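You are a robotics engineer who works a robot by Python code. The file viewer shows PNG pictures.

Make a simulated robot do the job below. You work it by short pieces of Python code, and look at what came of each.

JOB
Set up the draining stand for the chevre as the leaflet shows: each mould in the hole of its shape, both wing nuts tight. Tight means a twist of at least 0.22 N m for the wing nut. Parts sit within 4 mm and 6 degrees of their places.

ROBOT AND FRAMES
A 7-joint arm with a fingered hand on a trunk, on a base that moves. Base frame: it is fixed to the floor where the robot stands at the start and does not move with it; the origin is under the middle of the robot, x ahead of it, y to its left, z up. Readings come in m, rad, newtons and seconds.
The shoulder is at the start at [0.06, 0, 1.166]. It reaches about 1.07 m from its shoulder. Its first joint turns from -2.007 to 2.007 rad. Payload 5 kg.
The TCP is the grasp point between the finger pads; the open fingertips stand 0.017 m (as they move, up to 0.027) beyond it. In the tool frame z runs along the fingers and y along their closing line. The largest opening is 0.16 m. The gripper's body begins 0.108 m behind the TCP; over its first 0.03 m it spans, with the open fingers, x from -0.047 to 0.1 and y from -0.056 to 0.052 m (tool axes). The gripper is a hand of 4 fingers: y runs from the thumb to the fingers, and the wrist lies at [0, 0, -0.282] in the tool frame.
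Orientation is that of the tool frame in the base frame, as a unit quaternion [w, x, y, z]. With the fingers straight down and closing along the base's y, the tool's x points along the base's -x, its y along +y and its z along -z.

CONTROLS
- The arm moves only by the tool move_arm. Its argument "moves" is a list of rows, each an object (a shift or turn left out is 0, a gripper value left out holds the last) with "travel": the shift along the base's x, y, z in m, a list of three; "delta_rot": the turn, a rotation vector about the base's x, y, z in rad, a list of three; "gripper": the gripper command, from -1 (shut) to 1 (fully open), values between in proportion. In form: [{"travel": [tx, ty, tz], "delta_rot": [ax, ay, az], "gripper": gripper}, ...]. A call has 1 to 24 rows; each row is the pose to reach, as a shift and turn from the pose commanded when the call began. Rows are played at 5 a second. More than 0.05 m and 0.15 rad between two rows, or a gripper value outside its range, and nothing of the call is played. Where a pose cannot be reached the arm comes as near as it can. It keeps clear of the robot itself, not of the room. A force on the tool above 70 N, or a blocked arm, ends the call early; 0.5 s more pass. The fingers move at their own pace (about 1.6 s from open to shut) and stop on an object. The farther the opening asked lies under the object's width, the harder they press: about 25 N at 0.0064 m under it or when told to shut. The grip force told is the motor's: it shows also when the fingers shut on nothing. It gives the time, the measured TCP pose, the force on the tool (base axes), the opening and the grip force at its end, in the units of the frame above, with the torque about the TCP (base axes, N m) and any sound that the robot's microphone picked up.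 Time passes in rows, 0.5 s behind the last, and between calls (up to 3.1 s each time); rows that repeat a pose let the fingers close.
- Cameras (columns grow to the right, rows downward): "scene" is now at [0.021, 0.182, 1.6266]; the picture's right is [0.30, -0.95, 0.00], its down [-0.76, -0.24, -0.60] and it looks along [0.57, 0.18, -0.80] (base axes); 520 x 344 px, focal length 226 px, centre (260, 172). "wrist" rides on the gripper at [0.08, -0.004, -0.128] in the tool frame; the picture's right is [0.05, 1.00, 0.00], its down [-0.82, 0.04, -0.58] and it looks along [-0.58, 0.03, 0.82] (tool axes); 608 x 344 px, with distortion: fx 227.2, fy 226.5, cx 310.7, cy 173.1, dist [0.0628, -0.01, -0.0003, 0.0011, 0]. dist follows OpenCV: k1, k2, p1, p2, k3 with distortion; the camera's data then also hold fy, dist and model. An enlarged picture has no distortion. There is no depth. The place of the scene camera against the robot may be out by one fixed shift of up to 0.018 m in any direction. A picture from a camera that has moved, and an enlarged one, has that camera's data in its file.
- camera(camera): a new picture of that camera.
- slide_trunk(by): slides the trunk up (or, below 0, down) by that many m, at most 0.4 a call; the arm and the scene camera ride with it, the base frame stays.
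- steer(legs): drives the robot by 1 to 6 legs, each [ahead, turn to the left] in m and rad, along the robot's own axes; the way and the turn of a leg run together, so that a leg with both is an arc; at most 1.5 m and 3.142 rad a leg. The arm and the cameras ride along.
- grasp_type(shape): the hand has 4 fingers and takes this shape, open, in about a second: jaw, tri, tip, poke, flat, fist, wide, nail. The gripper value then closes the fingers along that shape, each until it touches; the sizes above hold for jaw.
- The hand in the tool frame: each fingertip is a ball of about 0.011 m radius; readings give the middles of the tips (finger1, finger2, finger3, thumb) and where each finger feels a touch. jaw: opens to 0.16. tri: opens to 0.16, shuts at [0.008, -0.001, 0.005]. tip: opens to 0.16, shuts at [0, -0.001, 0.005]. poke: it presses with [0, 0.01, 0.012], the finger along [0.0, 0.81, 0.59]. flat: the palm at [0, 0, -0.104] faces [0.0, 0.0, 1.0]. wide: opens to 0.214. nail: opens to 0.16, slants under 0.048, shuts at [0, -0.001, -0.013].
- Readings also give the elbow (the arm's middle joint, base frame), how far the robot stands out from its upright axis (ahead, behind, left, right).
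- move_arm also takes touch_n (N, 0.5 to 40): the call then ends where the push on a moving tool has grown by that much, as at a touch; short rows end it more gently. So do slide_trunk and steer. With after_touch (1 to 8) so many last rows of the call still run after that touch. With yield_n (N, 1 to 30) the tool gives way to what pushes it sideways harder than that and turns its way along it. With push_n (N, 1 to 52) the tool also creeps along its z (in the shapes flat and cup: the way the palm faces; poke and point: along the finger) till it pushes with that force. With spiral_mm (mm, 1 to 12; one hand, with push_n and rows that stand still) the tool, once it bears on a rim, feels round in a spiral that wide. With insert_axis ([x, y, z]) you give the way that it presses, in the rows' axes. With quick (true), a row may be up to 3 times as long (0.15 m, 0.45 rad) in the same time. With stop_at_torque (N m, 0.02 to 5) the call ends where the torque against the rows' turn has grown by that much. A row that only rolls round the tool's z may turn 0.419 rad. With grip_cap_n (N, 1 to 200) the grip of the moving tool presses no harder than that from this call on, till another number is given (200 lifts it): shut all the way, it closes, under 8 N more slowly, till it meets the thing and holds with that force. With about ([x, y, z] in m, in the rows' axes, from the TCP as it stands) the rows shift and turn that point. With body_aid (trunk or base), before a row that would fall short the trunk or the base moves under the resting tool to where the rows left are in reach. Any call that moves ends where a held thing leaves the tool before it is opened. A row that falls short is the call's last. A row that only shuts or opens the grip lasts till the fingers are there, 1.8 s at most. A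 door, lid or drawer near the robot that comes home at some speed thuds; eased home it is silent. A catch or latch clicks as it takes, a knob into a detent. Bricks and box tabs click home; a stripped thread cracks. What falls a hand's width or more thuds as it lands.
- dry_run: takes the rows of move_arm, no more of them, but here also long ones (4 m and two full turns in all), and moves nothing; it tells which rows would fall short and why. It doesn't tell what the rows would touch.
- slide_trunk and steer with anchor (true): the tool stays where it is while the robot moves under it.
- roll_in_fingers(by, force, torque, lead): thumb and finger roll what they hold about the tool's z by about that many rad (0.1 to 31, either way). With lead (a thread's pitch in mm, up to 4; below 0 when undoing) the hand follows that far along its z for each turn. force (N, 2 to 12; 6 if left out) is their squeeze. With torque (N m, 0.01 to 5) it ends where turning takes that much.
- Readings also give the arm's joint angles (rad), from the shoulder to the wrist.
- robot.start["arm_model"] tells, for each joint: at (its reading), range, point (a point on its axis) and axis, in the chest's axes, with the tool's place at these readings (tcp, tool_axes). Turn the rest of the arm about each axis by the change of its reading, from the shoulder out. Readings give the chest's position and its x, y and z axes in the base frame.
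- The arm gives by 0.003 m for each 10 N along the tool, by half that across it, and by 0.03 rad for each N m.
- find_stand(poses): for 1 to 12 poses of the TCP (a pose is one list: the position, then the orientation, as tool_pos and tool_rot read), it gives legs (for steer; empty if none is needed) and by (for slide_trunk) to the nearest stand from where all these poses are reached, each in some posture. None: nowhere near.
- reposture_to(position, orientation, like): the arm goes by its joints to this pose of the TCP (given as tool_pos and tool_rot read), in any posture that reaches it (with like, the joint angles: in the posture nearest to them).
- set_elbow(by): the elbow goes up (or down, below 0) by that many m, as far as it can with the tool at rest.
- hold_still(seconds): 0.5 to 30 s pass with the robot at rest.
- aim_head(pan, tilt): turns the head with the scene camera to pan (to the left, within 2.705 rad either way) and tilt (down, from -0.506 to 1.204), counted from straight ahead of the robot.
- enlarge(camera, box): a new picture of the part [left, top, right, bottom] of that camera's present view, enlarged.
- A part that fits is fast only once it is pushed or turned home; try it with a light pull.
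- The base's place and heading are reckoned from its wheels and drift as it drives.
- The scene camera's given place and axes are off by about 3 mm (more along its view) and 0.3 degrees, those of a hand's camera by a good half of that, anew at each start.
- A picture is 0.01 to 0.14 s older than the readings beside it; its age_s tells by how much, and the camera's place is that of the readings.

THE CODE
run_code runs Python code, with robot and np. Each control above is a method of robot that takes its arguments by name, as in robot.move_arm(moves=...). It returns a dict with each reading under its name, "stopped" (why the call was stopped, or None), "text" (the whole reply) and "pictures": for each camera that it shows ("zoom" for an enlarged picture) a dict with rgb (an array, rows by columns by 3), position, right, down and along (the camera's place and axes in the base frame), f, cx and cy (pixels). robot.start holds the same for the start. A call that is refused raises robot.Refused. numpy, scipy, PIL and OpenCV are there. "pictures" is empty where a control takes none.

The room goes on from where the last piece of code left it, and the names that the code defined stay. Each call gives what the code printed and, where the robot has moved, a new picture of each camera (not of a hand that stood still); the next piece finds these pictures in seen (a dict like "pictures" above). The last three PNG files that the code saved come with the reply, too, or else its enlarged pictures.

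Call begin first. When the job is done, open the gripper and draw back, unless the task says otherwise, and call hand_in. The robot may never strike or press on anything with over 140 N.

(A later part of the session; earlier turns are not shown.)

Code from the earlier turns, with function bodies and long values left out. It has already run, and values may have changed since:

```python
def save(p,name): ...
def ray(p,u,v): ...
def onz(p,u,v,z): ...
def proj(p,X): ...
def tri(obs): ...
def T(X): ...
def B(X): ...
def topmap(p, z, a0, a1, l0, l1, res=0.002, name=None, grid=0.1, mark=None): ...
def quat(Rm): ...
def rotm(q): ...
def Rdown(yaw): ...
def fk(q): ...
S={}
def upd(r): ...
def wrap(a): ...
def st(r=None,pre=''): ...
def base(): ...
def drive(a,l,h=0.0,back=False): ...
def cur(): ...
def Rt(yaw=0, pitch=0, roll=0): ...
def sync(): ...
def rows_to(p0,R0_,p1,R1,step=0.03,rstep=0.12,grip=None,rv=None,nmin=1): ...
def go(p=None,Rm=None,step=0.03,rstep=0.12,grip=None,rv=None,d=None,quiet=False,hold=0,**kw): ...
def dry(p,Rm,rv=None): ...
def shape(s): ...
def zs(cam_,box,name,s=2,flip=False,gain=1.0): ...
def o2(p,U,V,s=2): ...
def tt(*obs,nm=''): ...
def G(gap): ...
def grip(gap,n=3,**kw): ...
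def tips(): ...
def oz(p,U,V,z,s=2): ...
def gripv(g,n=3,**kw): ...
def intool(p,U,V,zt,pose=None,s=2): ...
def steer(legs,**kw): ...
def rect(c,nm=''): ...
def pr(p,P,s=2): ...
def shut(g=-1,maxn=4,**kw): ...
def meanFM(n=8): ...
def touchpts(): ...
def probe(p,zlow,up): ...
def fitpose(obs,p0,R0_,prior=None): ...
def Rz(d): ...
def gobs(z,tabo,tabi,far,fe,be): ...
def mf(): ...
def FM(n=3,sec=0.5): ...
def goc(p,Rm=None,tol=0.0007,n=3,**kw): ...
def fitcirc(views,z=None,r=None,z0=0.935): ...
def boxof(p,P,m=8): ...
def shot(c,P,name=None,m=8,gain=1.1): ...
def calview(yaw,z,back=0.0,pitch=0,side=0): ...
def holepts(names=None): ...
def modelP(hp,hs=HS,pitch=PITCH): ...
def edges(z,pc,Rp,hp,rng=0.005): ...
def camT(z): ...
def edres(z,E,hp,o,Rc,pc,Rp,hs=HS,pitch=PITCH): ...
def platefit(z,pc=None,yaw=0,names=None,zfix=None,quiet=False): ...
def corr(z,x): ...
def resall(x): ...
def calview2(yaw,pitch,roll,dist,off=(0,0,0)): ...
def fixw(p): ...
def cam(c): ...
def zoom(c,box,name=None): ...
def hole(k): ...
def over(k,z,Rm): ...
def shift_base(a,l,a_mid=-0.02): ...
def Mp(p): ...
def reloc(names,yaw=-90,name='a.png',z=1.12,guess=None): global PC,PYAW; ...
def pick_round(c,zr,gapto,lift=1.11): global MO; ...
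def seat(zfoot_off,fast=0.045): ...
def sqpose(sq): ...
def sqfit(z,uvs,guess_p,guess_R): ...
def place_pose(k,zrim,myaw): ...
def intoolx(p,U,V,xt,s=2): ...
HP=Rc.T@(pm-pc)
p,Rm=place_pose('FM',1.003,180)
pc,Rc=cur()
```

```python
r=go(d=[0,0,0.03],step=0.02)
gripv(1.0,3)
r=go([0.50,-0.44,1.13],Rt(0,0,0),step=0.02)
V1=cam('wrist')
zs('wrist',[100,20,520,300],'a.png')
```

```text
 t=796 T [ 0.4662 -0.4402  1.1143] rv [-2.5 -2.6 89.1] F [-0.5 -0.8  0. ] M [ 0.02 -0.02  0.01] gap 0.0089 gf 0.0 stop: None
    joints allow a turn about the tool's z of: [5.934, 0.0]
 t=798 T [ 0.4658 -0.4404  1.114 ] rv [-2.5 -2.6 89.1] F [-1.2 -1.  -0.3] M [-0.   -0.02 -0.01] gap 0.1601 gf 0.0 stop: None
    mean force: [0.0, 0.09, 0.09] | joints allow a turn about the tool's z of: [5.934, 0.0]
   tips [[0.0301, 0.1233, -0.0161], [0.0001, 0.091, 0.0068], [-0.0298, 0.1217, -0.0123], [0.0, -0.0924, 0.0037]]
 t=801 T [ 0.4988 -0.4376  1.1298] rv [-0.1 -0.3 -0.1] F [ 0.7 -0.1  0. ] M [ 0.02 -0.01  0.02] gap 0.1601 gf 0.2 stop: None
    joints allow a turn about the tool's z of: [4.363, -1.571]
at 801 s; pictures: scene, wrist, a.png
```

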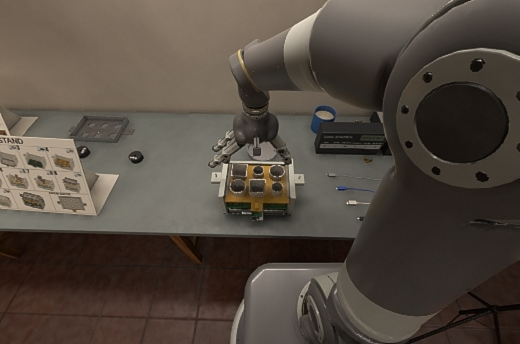

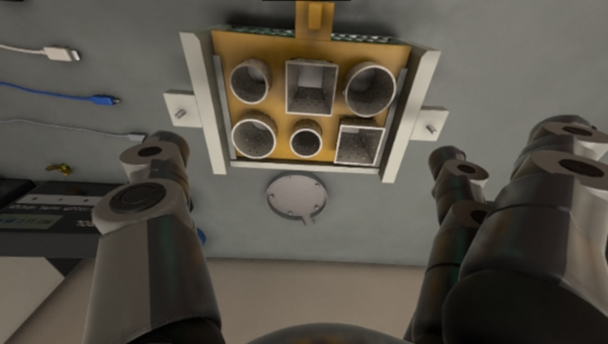

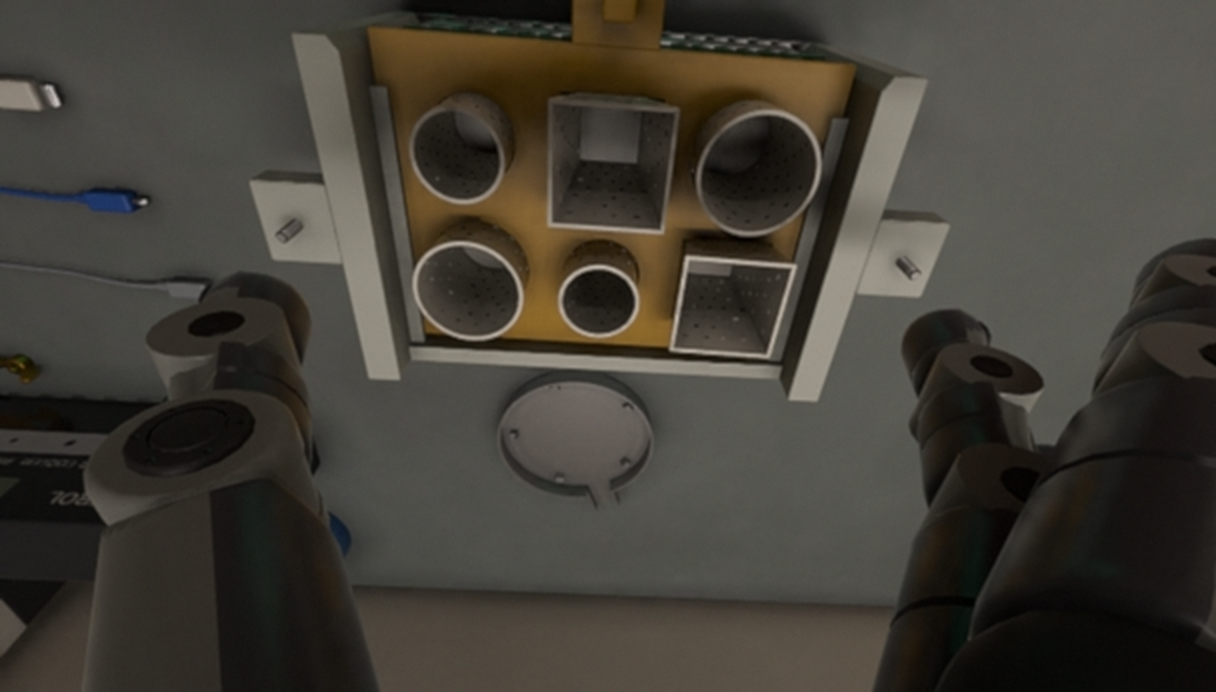

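```python
shape('jaw')
VA=zs('wrist',[140,0,480,200],'a.png'); VA['pose']=cur()
go([0.53,-0.34,1.10],Rt(0,-12,0),step=0.02,hold=2)
VB=shot('wrist',[[0.44,-0.27,0.99],[0.62,-0.27,1.01],[0.44,-0.61,0.99],[0.62,-0.61,1.01]],'b.png')
go([0.53,-0.54,1.10],Rt(0,-12,0),step=0.02,hold=2)
VC=shot('wrist',[[0.44,-0.27,0.99],[0.62,-0.27,1.01],[0.44,-0.61,0.99],[0.62,-0.61,1.01]],'c.png')
```

```text
t=802 T [ 0.4995 -0.4381  1.1288] rv [-0.3 -0.2  0.2] F [-0.4 -0.3  0.7] M [ 0.02 -0.01  0.02] gap 0.1601 gf 0.0 stop: None
[[0.0301, 0.0896, 0.0077], [0.0001, 0.091, 0.0068], [-0.0303, 0.0913, 0.0063], [0.0001, -0.0921, 0.0039]]
 t=804 T [ 0.5274 -0.3375  1.0999] rv [-0.4 11.9  0.1] F [-0.7 -0.3 -0.6] M [ 0.04 -0.    0.02] gap 0.1599 gf 0.0 stop: None
    mean force: [-0.14, 0.29, 0.11] | joints allow a turn about the tool's z of: [6.283, -1.92]
 t=807 T [ 0.5319 -0.5375  1.0999] rv [-0.2 12.   0.1] F [ 0.5 -0.4  0.9] M [-0.01  0.02  0.04] gap 0.1599 gf 0.0 stop: None
    mean force: [0.26, -0.18, 0.1] | joints allow a turn about the tool's z of: [6.283, -1.222]
at 807 s; pictures: scene, wrist, a.png, b.png, c.png
```

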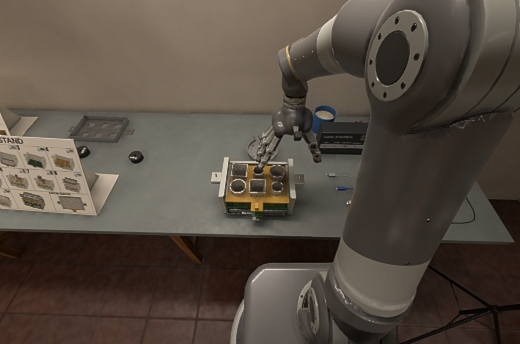

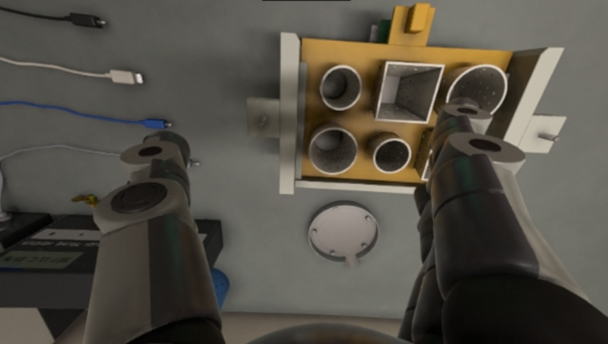

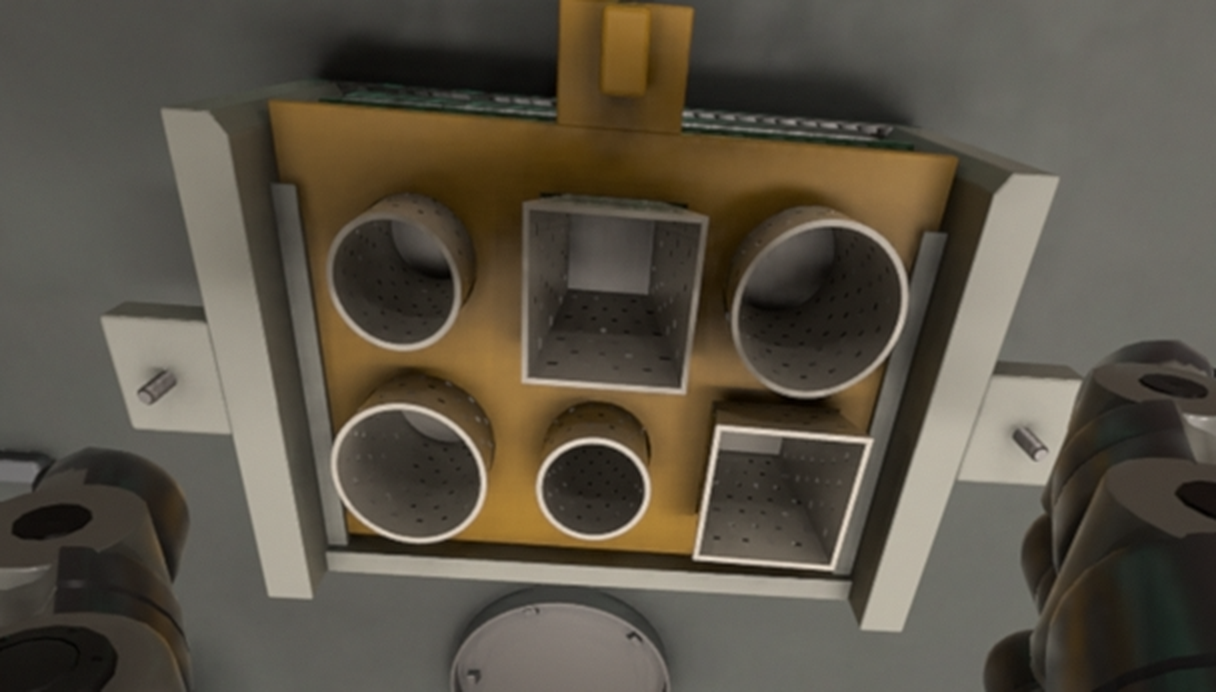

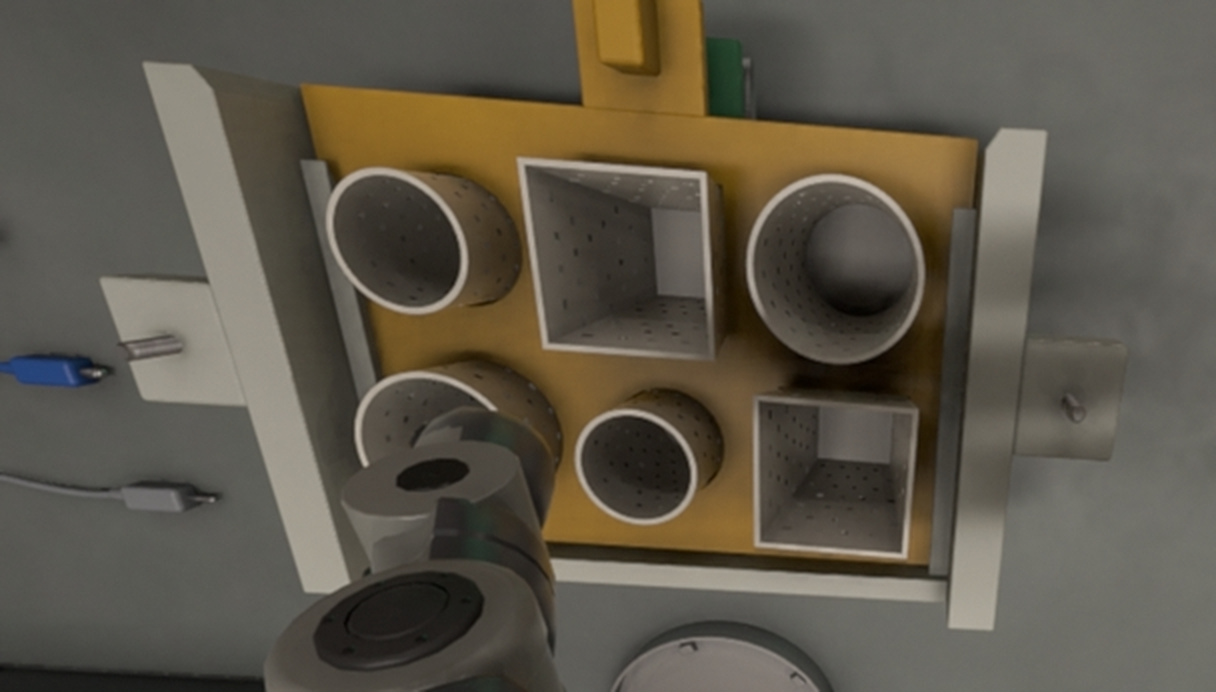

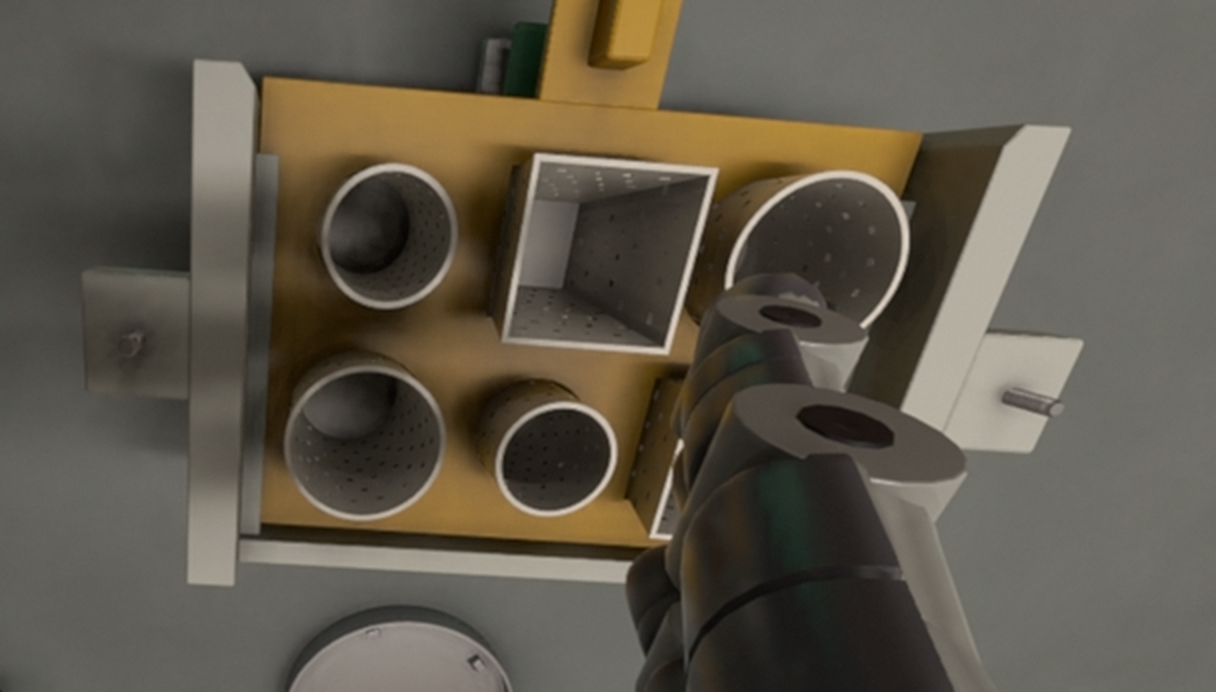

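```python
FR_={}
def t3(nm,a=None,b=None,c=None):
    obs=[(v,*u) for v,u in ((VA,a),(VB,b),(VC,c)) if u]
    FR_[nm]=tt(*obs,nm=nm)
t3('RFo',(163,109),(143,62),(194,60)); t3('LFo',(1058,177),(1047,130),(1071,127))
t3('RBo',(269,597),(303,592),(188,583)); t3('RBi',(312,598),None,(234,585))
t3('LBo',(901,631),(993,630)); t3('LBi',(862,629),(949,628))
t3('REf',(102,315),(100,278),(82,273)); t3('REb',(133,429),(143,400),(86,391))
t3('LEf',None,(1127,346),(1083,339)); t3('LEb',None,(1110,459),(1030,452))
t3('RSt',(146,396),(123,352),(129,348)); t3('RSb',(169,378),(176,343),(135,341))
t3('LSt',(1039,453),(1077,414),(1056,409)); t3('LSb',(1021,435),(1069,401),(1010,397))
t3('FM1',(523,204),(517,157),(534,154)); t3('FM2',(709,216),(708,170),(718,168)); t3('FM3',(686,393),(713,358),(668,353)); t3('FM4',(523,383),(543,348),(501,342))
t3('BL1',(716,425),(754,397)); t3('BL2',(872,437),(918,408)); t3('BL3',(835,570),(908,558)); t3('BL4',(693,560),(754,547),(650,538))
print('FR');fitcirc([(VA,[(329,272),(462,283),(395,208),(404,350)]),(VB,[(327,222),(468,255),(378,168),(418,314)]),(VC,[(321,238),(457,232),(393,163),(386,308)])],z0=0.99)
print('FL');fitcirc([(VA,[(731,312),(909,295),(832,219),(806,398)]),(VB,[(748,268),(925,268),(833,174),(840,363)]),(VC,[(726,280),(910,240),(843,171)])],z0=0.99)
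print('BR');fitcirc([(VA,[(332,465),(488,478),(403,404),(417,542)]),(VB,[(355,428),(420,371)]),(VC,[(285,442),(445,438),(365,365),(365,519)])],z0=0.99)
print('BM');fitcirc([(VA,[(537,487),(650,490),(594,438),(593,539)]),(VB,[(576,462),(698,472),(630,408),(642,523)]),(VC,[(495,462),(617,455),(560,401),(550,516)])],z0=0.99)
```

```text
RFo [ 0.4456 -0.5693  0.9873] [0.7 1.  0.2]
LFo [ 0.4492 -0.3092  0.9873] [0.4 0.6 0.3]
RBo [ 0.6151 -0.5715  0.9884] [0.4 0.8 0.6]
RBi [ 0.614  -0.554   0.9892] [0.1 0.1]
LBo [ 0.6196 -0.3115  0.9873] [0.4 0.4]
LBi [ 0.6187 -0.3286  0.9886] [0.6 0.6]
REf [ 0.5057 -0.6051  0.9865] [1.  1.1 0.3]
REb [ 0.5445 -0.6058  0.9872] [0.5 1.1 0.9]
LEf [ 0.5102 -0.2761  0.9871] [0.6 0.6]
LEb [ 0.5492 -0.2761  0.9868] [0.4 0.4]
RSt [ 0.5251 -0.5875  1.0048] [1.  1.  0.5]
RSb [ 0.5259 -0.589   0.9861] [0.7 0.3 0.5]
LSt [ 0.5296 -0.2931  1.0045] [0.6 0.7 0.2]
LSb [ 0.5296 -0.293   0.9884] [0.6 0.3 0.3]
FM1 [ 0.4647 -0.4674  0.9868] [0.3 0.6 0.3]
FM2 [ 0.4653 -0.4107  0.9861] [0.3 0.4 0.1]
FM3 [ 0.5211 -0.4124  0.9875] [0.6 0.6 0.2]
FM4 [ 0.5207 -0.4682  0.987 ] [0.5 0.7 0.3]
BL1 [ 0.5338 -0.4     0.9847] [0.8 0.8]
BL2 [ 0.5347 -0.344   0.9861] [0.6 0.6]
BL3 [ 0.5908 -0.3455  0.9873] [0.4 0.4]
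BL4 [ 0.5886 -0.4022  0.9876] [0.2 0.7 0.6]
FR
circle [ 0.4904 -0.5084  0.9861  0.0213] rms 0.71
FL
circle [ 0.4925 -0.3716  0.987   0.0284] rms 0.35
BR
circle [ 0.5583 -0.5098  0.9869  0.028 ] rms 0.35
BM
circle [ 0.5607 -0.4422  0.9865  0.0212] rms 0.31
at 807 s; pictures: none, as the robot has not moved
```

```python
go([0.50,-0.56,1.18],Rt(0,0,0),step=0.03)
r=upd(robot.slide_trunk(by=0.08)); st(r); sync()
go([0.46,-0.60,1.28],Rt(0,0,0),step=0.03)
print(S['text'])
r=upd(robot.aim_head(pan=0.9,tilt=0.9))
```

```text
t=808 T [ 0.4994 -0.558   1.1788] rv [-0.3 -0.2  0. ] F [ 1.7  0.3 -0.3] M [-0.04  0.   -0.02] gap 0.1599 gf 0.1 stop: None
    joints allow a turn about the tool's z of: [4.712, -1.047]
 t=809 T [ 0.4987 -0.5577  1.259 ] rv [-0.5 -0.1  0. ] F [-0.5  1.4 -0.6] M [ 0.02  0.01 -0.03] gap 0.1599 gf 0.0 stop: None
 t=810 T [ 0.4599 -0.5982  1.2786] rv [ 0.  -0.3  0.2] F [0.2 0.5 0.2] M [-0.    0.01  0.01] gap 0.1599 gf 0.1 stop: None
    joints allow a turn about the tool's z of: [5.236, -1.047]
t: 810.4
tool_pos: [0.7316, -0.1848, 1.2786]
tool_rot: [0.002, -0.329, 0.944, 0.001]
force: [-0.1, 0.5, 0.2]
moment: [-0.01, 0.01, 0.01]
finger_gap: 0.1599
grasp_force: 0.1
shape: jaw
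fingertips: [[0.0299, 0.0871, 0.0104], [0.0001, 0.091, 0.0068], [-0.03, 0.0901, 0.0056], [0.0002, -0.092, 0.0037]]
joint angles: [0.028, -0.188, 0.026, 2.14, -0.393, 1.401, -1.965]
elbow: [0.4345, -0.4273, 1.6695]
joints allow a turn about the tool's z of: [5.236, -1.047]
trunk travel left (down, up): [-0.893, 0.097]
robot x, y, heading: [0.4172, -0.4434, 0.685]
stands out: [0.466, 0.302, 0.345, 0.345]
chest position: [0.4169, -0.4429, 1.284]
chest axes: [[0.7764, 0.6303, -0.0001], [-0.6303, 0.7764, -0.0001], [0.0, 0.0001, 1.0]]
head pan, tilt: [-0.002, 0.949]
at 812 s; pictures: scene, wrist
```

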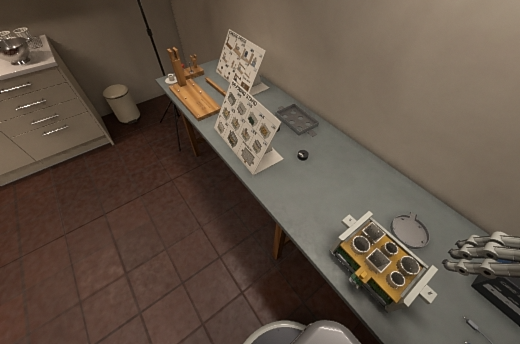

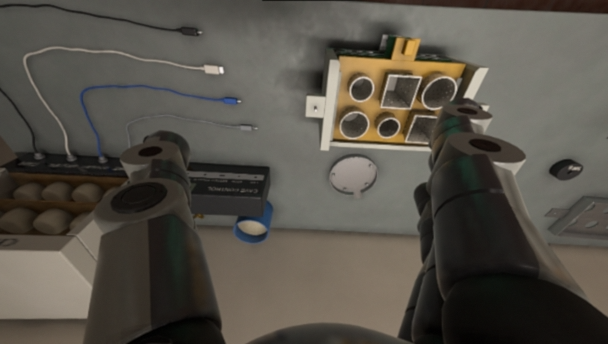

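```python
upd(robot.aim_head(pan=0.0,tilt=0.9))
shift_base(0.0,0.36)
print(base())
```

```text
[[-0.0728783519751469, 0.0], [0.0, 1.5537963267948967], [0.9665173368440448, 0.0], [0.0, -1.5707963267948966], [0.02, 0.0]]
 t=827 T [0.421  0.3337 1.2795] rv [ 0.2 -0.2 -2.4] F [-0.7 -0.4 -0.3] M [ 0.01 -0.03 -0.03] gap 0.1599 gf 0.1 stop: None
base (array([0.0168, 0.3465]), -0.03399999999999981)
(array([0.0168, 0.3465]), -0.03399999999999981)
at 827 s; pictures: scene, wrist
```

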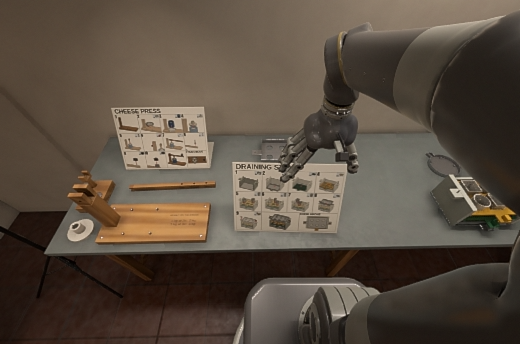

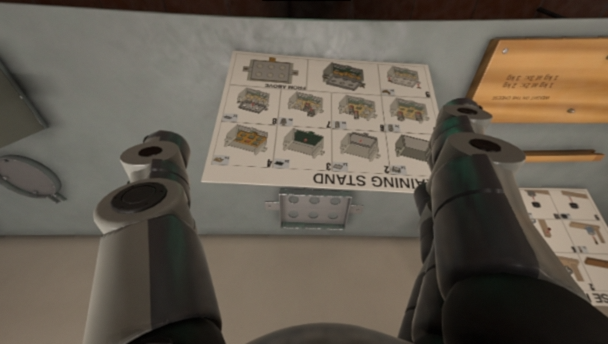

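```python
z=zs('wrist',[225,45,345,125],'a.png',flip=True,gain=1.2)
z=zs('wrist',[315,50,435,130],'b.png',flip=True,gain=1.2)
z=zs('scene',[232,192,340,236],'c.png',gain=1.2)
```

```text
at 827 s; pictures: a.png, b.png, c.png
```

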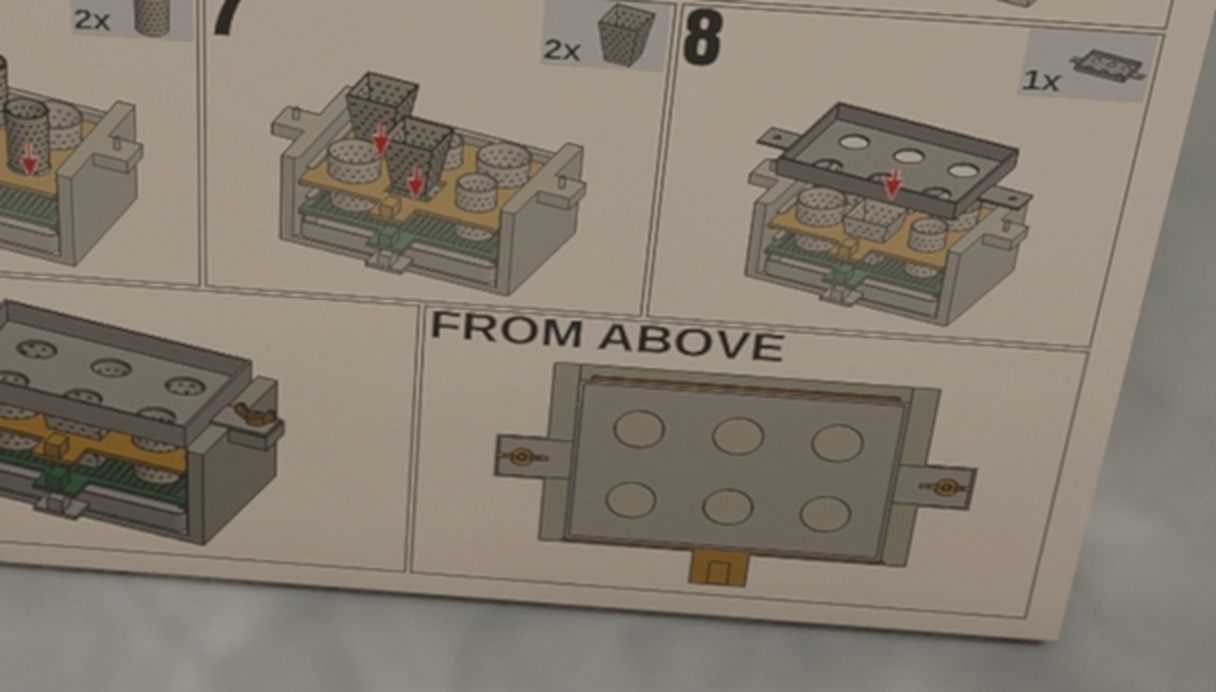

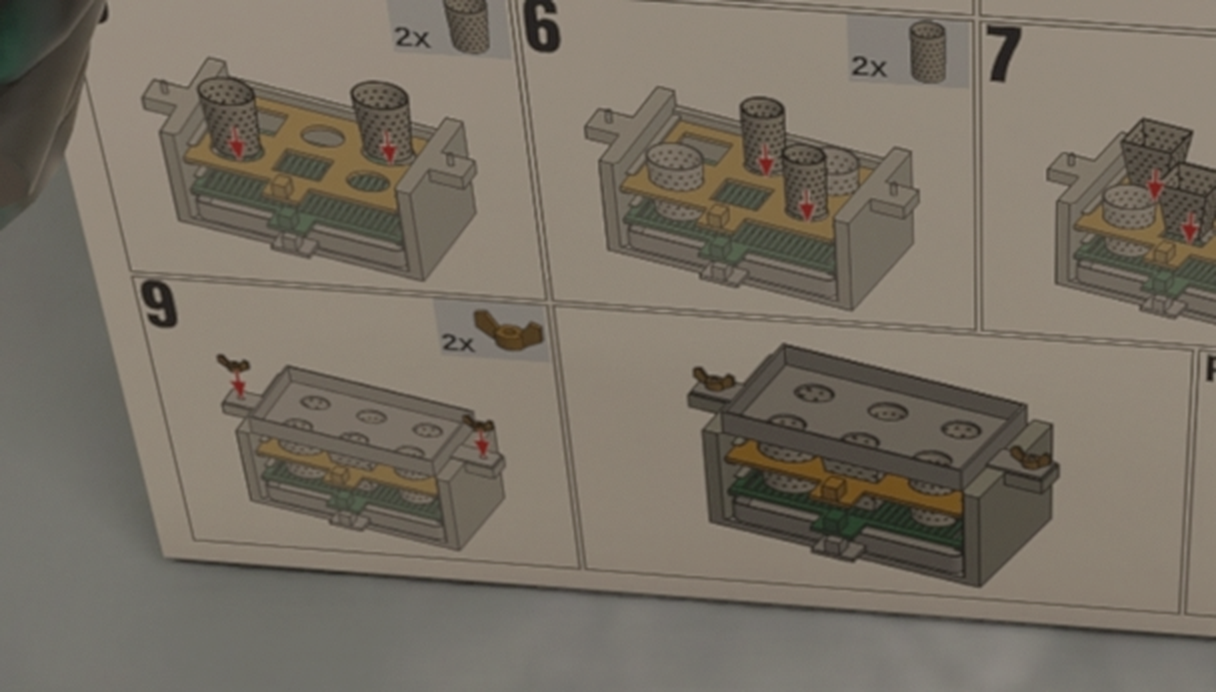

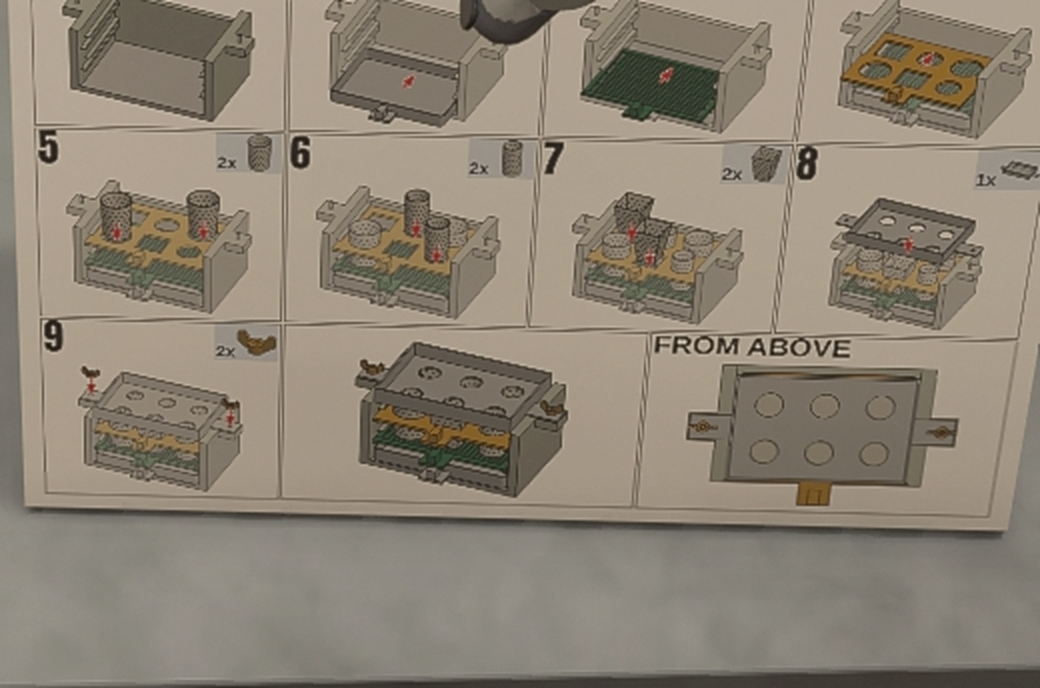

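```python
steer([[0.0,0.034],[0.14,0.0]])
dry([0.85,0.365,1.22],Rt(0,0,0))
go([0.84,0.365,1.22],Rt(0,0,0),step=0.03,hold=2)
print(T(S['elbow']),S['joint angles'])
W1=shot('wrist',[[0.78,0.18,0.85],[0.96,0.18,0.85],[0.78,0.55,0.85],[0.96,0.55,0.85]],'a.png')
```

```text
t=830 T [0.563  0.3503 1.2796] rv [ 0.1 -0.1 -0.4] F [-0.   0.4  0.3] M [-0.    0.01  0.03] gap 0.1599 gf 0.0 stop: None
base (array([0.1564, 0.3441]), 0.0030000000000001137)
every row is in reach
fingertips at the last pose, as now bent (base frame): [[0.364, 0.862, 1.211], [0.385, 0.884, 1.214], [0.409, 0.902, 1.215], [0.499, 0.741, 1.217]]
 t=832 T [0.8403 0.3656 1.2217] rv [ 0.2 -0.1  0.2] F [-0.   0.8 -1.1] M [-0.02  0.02  0.03] gap 0.1599 gf 0.2 stop: None
    mean force: [0.05, 0.44, 0.01] | joints allow a turn about the tool's z of: [6.283, -1.222]
[0.4556 0.3479 1.5974] [0.003, 0.557, 0.04, 1.337, -0.449, 1.478, -1.957]
at 832 s; pictures: scene, wrist, a.png
```

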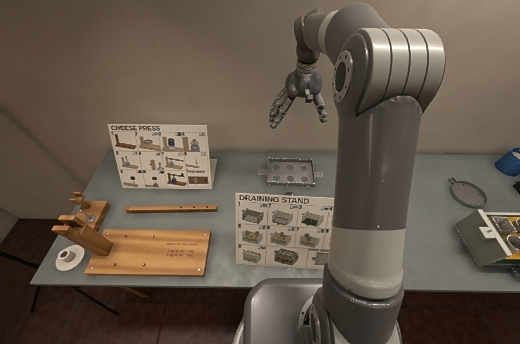

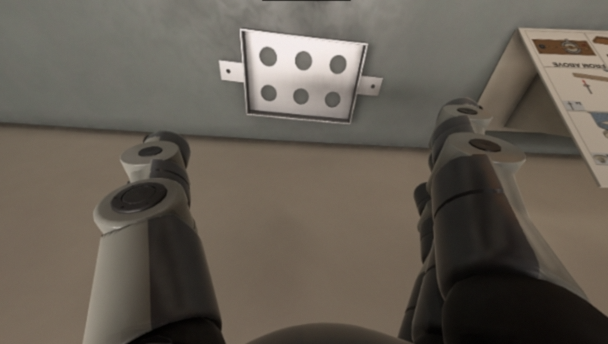

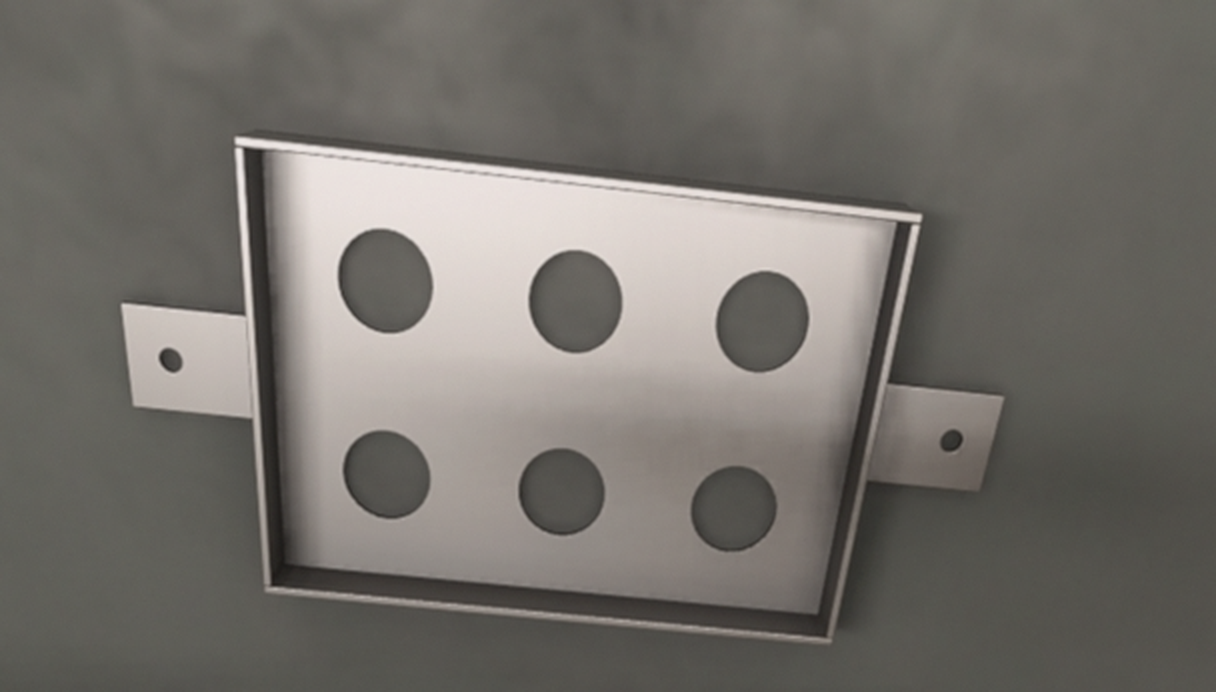

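```python
for nm,u in dict(RF=(235,137),LF=(923,215),LB=(832,642),RB=(265,591)).items(): print(nm,oz(W1,*u,0.876))
for nm,u in dict(RH=(170.5,360),LH=(951.5,440.5)).items(): print(nm,oz(W1,*u,0.853))
go([0.86,0.365,1.12],Rt(-90,0,0),step=0.03)
go([0.86,0.44,1.01],Rt(-90,0,0),step=0.03,hold=2)
print(T(S['elbow']),S['joint angles'])
PT=[[0.78,0.19,0.85],[0.96,0.19,0.85],[0.78,0.54,0.85],[0.96,0.54,0.85]]
W2=shot('wrist',PT,'a.png')
```

```text
RF [0.7959 0.2422 0.876 ]
LF [0.8056 0.4672 0.876 ]
LB [0.9565 0.4603 0.876 ]
RB [0.9475 0.2356 0.876 ]
RH [0.8695 0.2041 0.853 ]
LH [0.8823 0.4981 0.853 ]
 t=836 T [0.8602 0.3648 1.1216] rv [  0.1  -0.2 -90. ] F [-0.8  0.3 -0.1] M [ 0.01  0.   -0.02] gap 0.1599 gf 0.0 stop: None
    joints allow a turn about the tool's z of: [4.887, -2.967]
 t=837 T [0.8597 0.4374 1.01  ] rv [  0.1  -0.2 -89.9] F [ 0.  -0.8 -0.6] M [0.01 0.03 0.  ] gap 0.1599 gf 0.0 stop: None
    mean force: [-0.28, 0.44, -0.4] | joints allow a turn about the tool's z of: [4.363, -3.142]
[0.5277 0.4326 1.504 ] [-0.291, 0.873, -0.244, 1.389, -0.051, 1.059, -0.291]
at 837 s; pictures: scene, wrist, a.png
```

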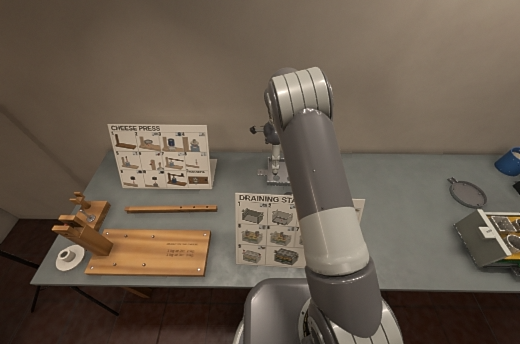

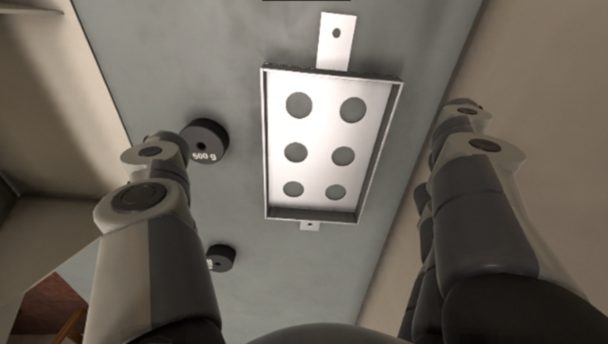

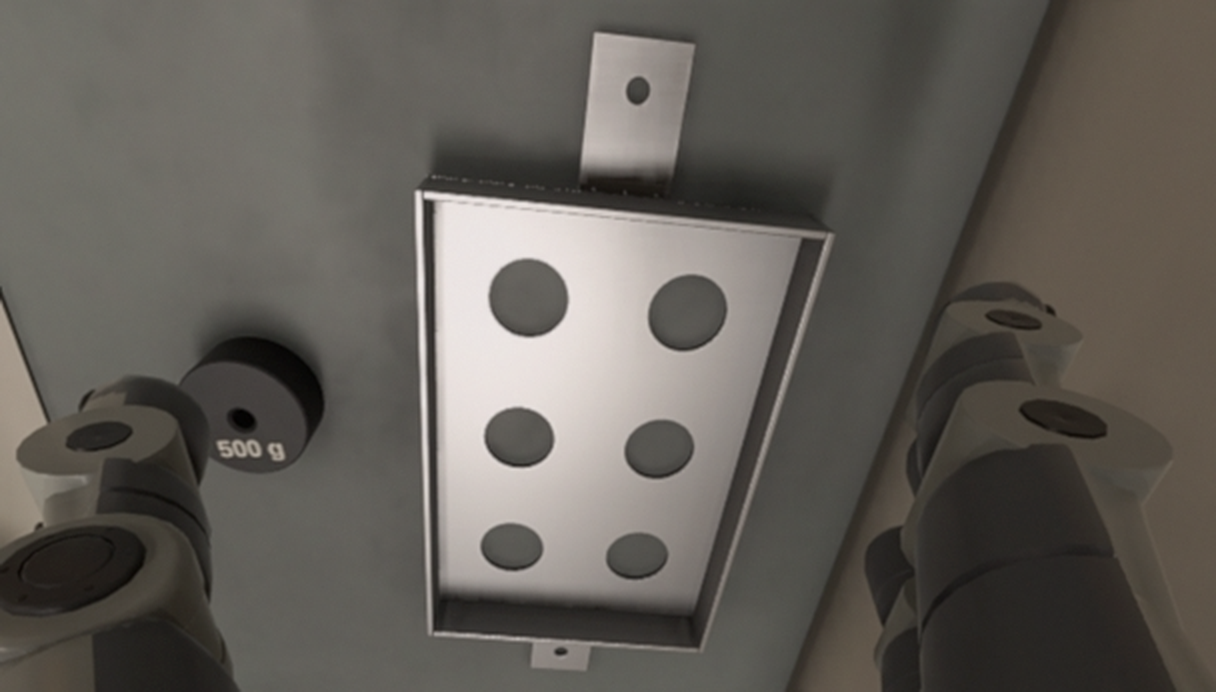

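```python
TP={}
for nm,u1,u2 in [('RF',(235,137),(429,635)),('LF',(923,215),(415,190)),('LB',(832,642),(834,234)),('RB',(265,591),(703,652)),('RH',(170.5,360),(560.5,651)),('LH',(951.5,440.5),(637.5,90.5)),
  ('LEf',(1004,396),(595,32)),('LEb',(979,491),(696,43)),('REf',(121,303),(531,668)),('REb',(133,405),(588,671)),
  ('hFL',(762.5,321.5),(528.5,297.5)),('hBL',(734,508.5),(688,312)),('hFM',(576,301.5),(519,437)),('hBM',(562,491.5),(659.5,448.5)),('hFR',(385.5,281),(512,546.5)),('hBR',(386.5,474.5),(637,555.5))]:
    TP[nm]=tt((W1,*u1),(W2,*u2),nm=nm)
print('hole',oz(W2,626,90,0.854),oz(W2,650,91,0.854),oz(W2,638,76,0.854),oz(W2,637,105,0.854))
print('weight',oz(W2,241,418,0.88), oz(W2,323,400,0.852))
go([0.875,0.35,0.97],Rt(-92.4,0,0),step=0.03,hold=2)
W3=shot('wrist',[[0.78,0.19,0.85],[0.96,0.19,0.85],[0.78,0.47,0.87],[0.96,0.47,0.87]],'a.png')
```

```text
RF [0.7959 0.2428 0.8789] [0.3 0.3]
LF [0.8055 0.4661 0.8803] [0.3 0.3]
LB [0.9547 0.4591 0.8816] [0.4 0.4]
RB [0.9463 0.2364 0.879 ] [0. 0.]
RH [0.8694 0.2039 0.8524] [0.2 0.2]
LH [0.8822 0.4977 0.854 ] [0.2 0.2]
LEf [0.8655 0.5142 0.8531] [0.4 0.4]
LEb [0.9008 0.5127 0.8531] [0.2 0.2]
REf [0.8513 0.1892 0.8534] [0.3 0.3]
REb [0.8867 0.1874 0.8528] [0.4 0.4]
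hFL [0.8449 0.4207 0.8525] [0.2 0.2]
hBL [0.9131 0.4178 0.8524] [0.3 0.3]
hFM [0.8419 0.3528 0.8526] [0.1 0.1]
hBM [0.91   0.3498 0.8526] [0.2 0.2]
hFR [0.839  0.2845 0.8521] [0.1 0.1]
hBR [0.9071 0.2814 0.8522] [0. 0.]
hole [0.8782 0.4976 0.854 ] [0.8868 0.4978 0.854 ] [0.882  0.5021 0.854 ] [0.8827 0.4932 0.854 ]
weight [0.7252 0.3721 0.88  ] [0.751  0.3676 0.852 ]
 t=839 T [0.8746 0.3476 0.9687] rv [ -0.2   0.1 -92.4] F [-0.4  0.2 -0.8] M [ 0.    0.04 -0.01] gap 0.1599 gf 0.1 stop: None
    mean force: [-0.09, 0.02, 0.13] | joints allow a turn about the tool's z of: [4.189, -3.142]
at 839 s; pictures: scene, wrist, a.png
```

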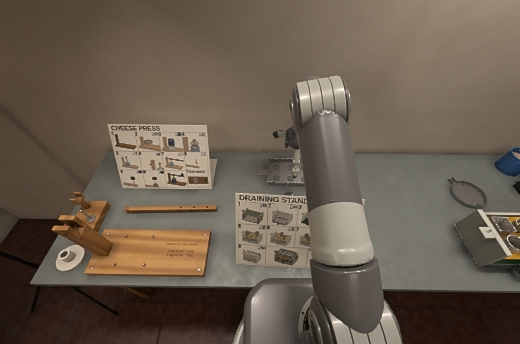

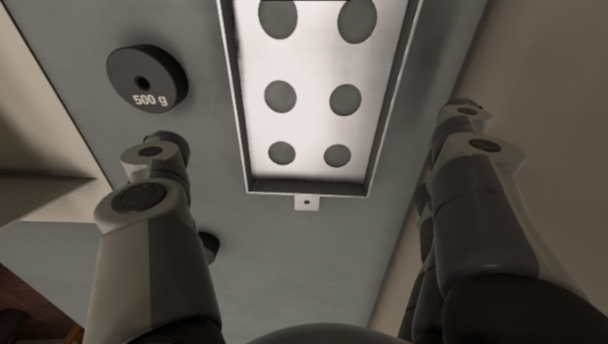

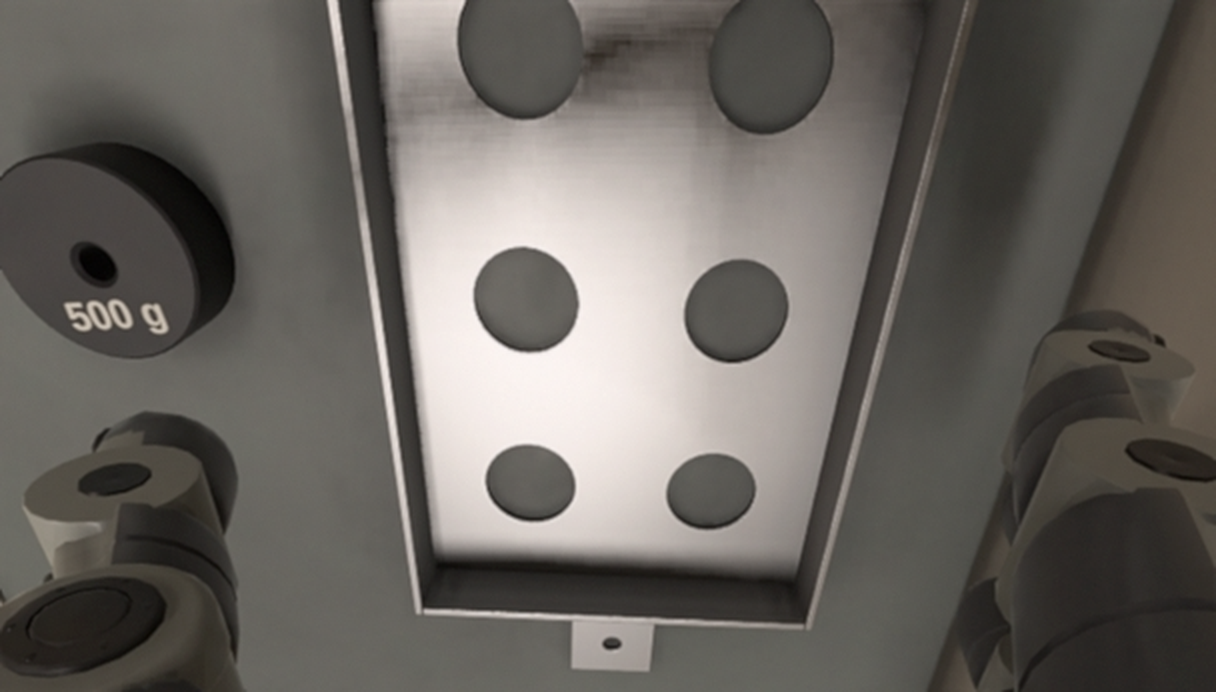

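```python
TM=dict(RF=(-0.0751,-0.1118,0.027),RB=(0.0751,-0.1118,0.027),LF=(-0.0751,0.1118,0.027),LB=(0.0751,0.1118,0.027),RH=(0,-0.147,0),LH=(0,0.147,0),
 hFM=(-0.0341,0,0),hBM=(0.0341,0,0),hFR=(-0.0341,-0.0682,0),hBR=(0.0341,-0.0682,0),hFL=(-0.0341,0.0682,0),hBL=(0.0341,0.0682,0),REf=(-0.0177,-0.163,0),REb=(0.0177,-0.163,0),LEf=(-0.0177,0.163,0),LEb=(0.0177,0.163,0))
ob=[(W3,*u,TM[k]) for k,u in dict(RF=(415,614),RB=(810,629),RH=(612,644),hFM=(526,299),hBM=(736.5,310.5),hFR=(531,482.5),hBR=(711,491),REf=(571,668),REb=(649,671)).items()]
tp,tR=fitpose(ob,np.array([0.8758,0.351,0.853]),Rz(-2.5) if True else None)
print(tR)
shape('wide')
gripv(0.6,3)
print(tips())
```

```text
fit [0.8761 0.3512 0.8511] rv [-0.35  0.3  -0.12] rms mm 0.14
[[ 0.9989  0.0457  0.0053]
 [-0.0457  0.9989  0.0061]
 [-0.005  -0.0064  1.    ]]
 t=840 T [0.8744 0.3478 0.9689] rv [ -0.2   0.1 -92.4] F [0.5 0.4 0.1] M [ 0.02 -0.02  0.03] gap 0.2131 gf 0.1 stop: None
[[0.0304, 0.1169, -0.0111], [-0.0002, 0.1176, -0.0125], [-0.0299, 0.1183, -0.0115], [0.0003, -0.119, -0.015]]
 t=841 T [0.8744 0.3478 0.9688] rv [ -0.2   0.1 -92.4] F [ 0.3 -0.1  0.5] M [ 0.02 -0.02 -0.02] gap 0.1688 gf 0.1 stop: None
    mean force: [0.05, 0.02, -0.11] | joints allow a turn about the tool's z of: [4.189, -3.142]
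   tips [[0.0298, 0.0966, 0.0029], [-0.0007, 0.0969, 0.0027], [-0.0296, 0.096, 0.0022], [0.0005, -0.0987, 0.0009]]
[[0.9721 0.3736 0.9655]
 [0.9712 0.3431 0.9658]
 [0.9691 0.3143 0.9663]
 [0.7758 0.3524 0.9683]]
at 841 s; pictures: scene, wrist
```

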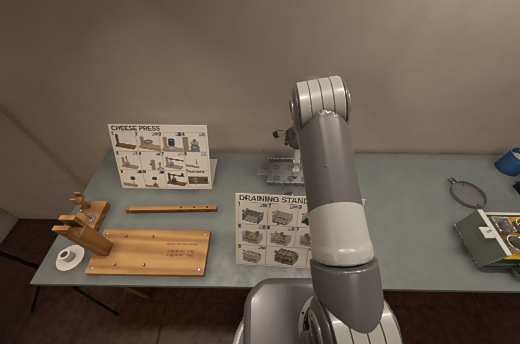

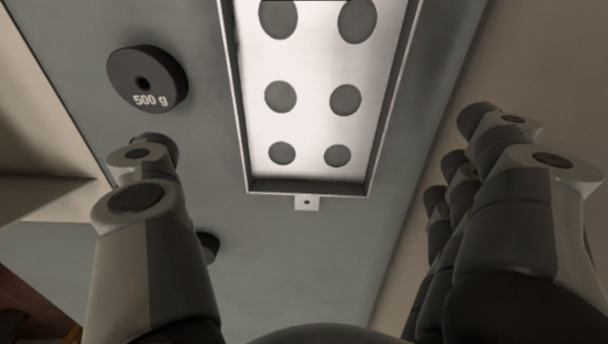

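```python
go([0.877,0.351,0.91],Rt(-92.6,0,0),step=0.01,touch_n=3)
r=go([0.877,0.351,0.876],Rt(-92.6,0,0),step=0.004,touch_n=3,hold=2)
print(tips()); print(T(S['elbow']))
F0,M0=FM(); print(F0,M0)
```

```text
t=844 T [0.8765 0.3502 0.9108] rv [ -0.2  -0.1 -92.4] F [-0.3 -0.4  0. ] M [-0.   -0.04 -0.05] gap 0.1684 gf 0.0 stop: None
    joints allow a turn about the tool's z of: [4.189, -3.142]
 t=846 T [0.877  0.3502 0.877 ] rv [ -0.2  -0.1 -92.4] F [-0.1 -0.4  0.4] M [-0.04 -0.02 -0.01] gap 0.1684 gf 0.0 stop: None
    mean force: [-0.34, 0.53, -0.06] | joints allow a turn about the tool's z of: [4.014, -3.142]
[[0.9748 0.3759 0.8739]
 [0.9728 0.3464 0.8739]
 [0.9718 0.3163 0.8733]
 [0.7785 0.3549 0.8762]]
[0.581 0.388 1.416]
[0.1212 0.019  0.0667] [0.0066 0.0245 0.0033]
at 848 s; pictures: scene, wrist
```

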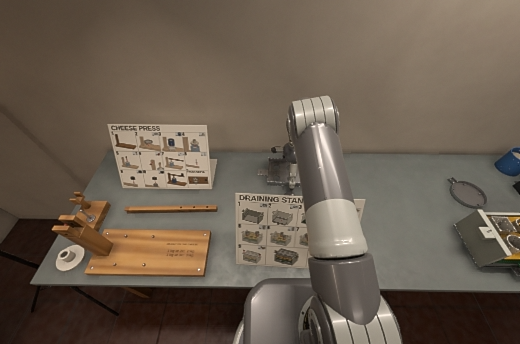

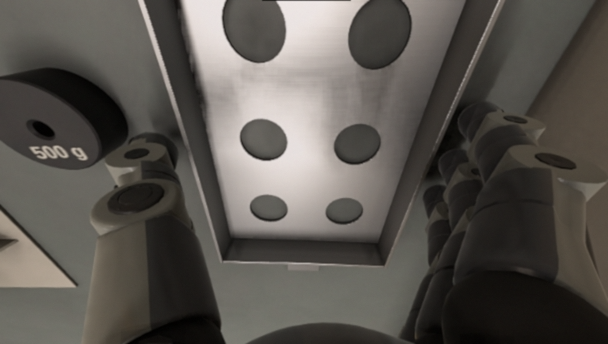

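```python
go(d=[0,0,-0.002],step=0.002,touch_n=3,quiet=True)
gripv(0.47,3,grip_cap_n=200)
gripv(0.2,6)
print(touchpts())
F1,M1=FM(); print(F1,M1)
```

```text
t=850 T [0.8769 0.3513 0.8748] rv [ -0.   -0.1 -92.4] F [-0.1  0.2 -0.7] M [-0.    0.01 -0.01] gap 0.1575 gf 0.1 stop: None
    mean force: [-0.4, -0.06, 0.14] | joints allow a turn about the tool's z of: [4.014, -3.142]
   tips [[0.0296, 0.09, 0.0053], [0.0007, 0.0893, 0.0069], [-0.0296, 0.0883, 0.0073], [-0.001, -0.0915, 0.0043]]
 t=852 T [0.8773 0.3514 0.8745] rv [ -0.3  -0.  -92.4] F [ 1.9 -0.3 -0.2] M [ 0.05 -0.02  0.02] gap 0.1485 gf 25.0 stop: None
    mean force: [0.28, 0.32, -0.11] | touch: [[0.0296, 0.0758, 0.0013], [-0.0004, 0.0761, -0.0016], [-0.03, 0.0756, 0.0006], [0.0009, -0.0765, -0.0046]] | joints allow a turn about the tool's z of: [4.014, -3.142]
   tips [[0.0302, 0.084, 0.0059], [0.0001, 0.0842, 0.0066], [-0.0298, 0.0836, 0.0067], [0.0003, -0.0862, 0.0054]]
[array([0.9543, 0.3777, 0.8729]), array([0.9534, 0.3478, 0.8759]), array([0.9516, 0.3182, 0.8738]), array([0.801 , 0.3556, 0.8793])]
[ 1.6483 -0.0904  0.3767] [ 0.0277 -0.0133 -0.01  ]
at 853 s; pictures: scene, wrist
```

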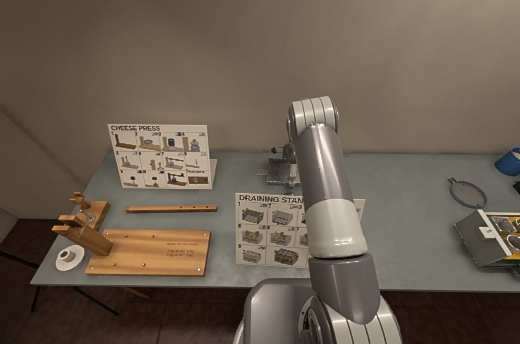

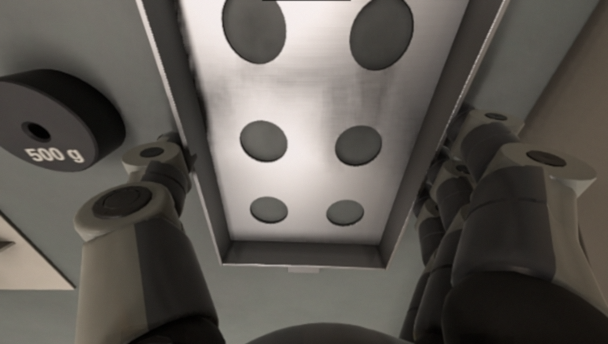

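```python
go(d=[0,0,0.012],step=0.002,hold=2)
F1,M1=FM(); print(F1,M1); print(touchpts())
H1=zs('wrist',[130,0,490,290],'a.png'); H1['pose']=cur()
```

```text
t=855 T [0.8771 0.3503 0.8853] rv [ -0.1   0.  -92.4] F [ 0.5  0.3 -5.1] M [ 0.01 -0.01 -0.04] gap 0.1485 gf 24.8 stop: None
    mean force: [-0.06, 0.27, -4.8] | touch: [[0.03, 0.0754, 0.0013], [-0.0008, 0.0765, 0.0003], [-0.0293, 0.076, -0.0003], [-0.0005, -0.0761, -0.0043]] | joints allow a turn about the tool's z of: [4.014, -3.142]
[-0.043   0.1231 -4.5   ] [-0.0146  0.003  -0.0133]
[array([0.9541, 0.377 , 0.8847]), array([0.9533, 0.3479, 0.8849]), array([0.9521, 0.3167, 0.8847]), array([0.8012, 0.3537, 0.8889])]
at 857 s; pictures: scene, wrist, a.png
```

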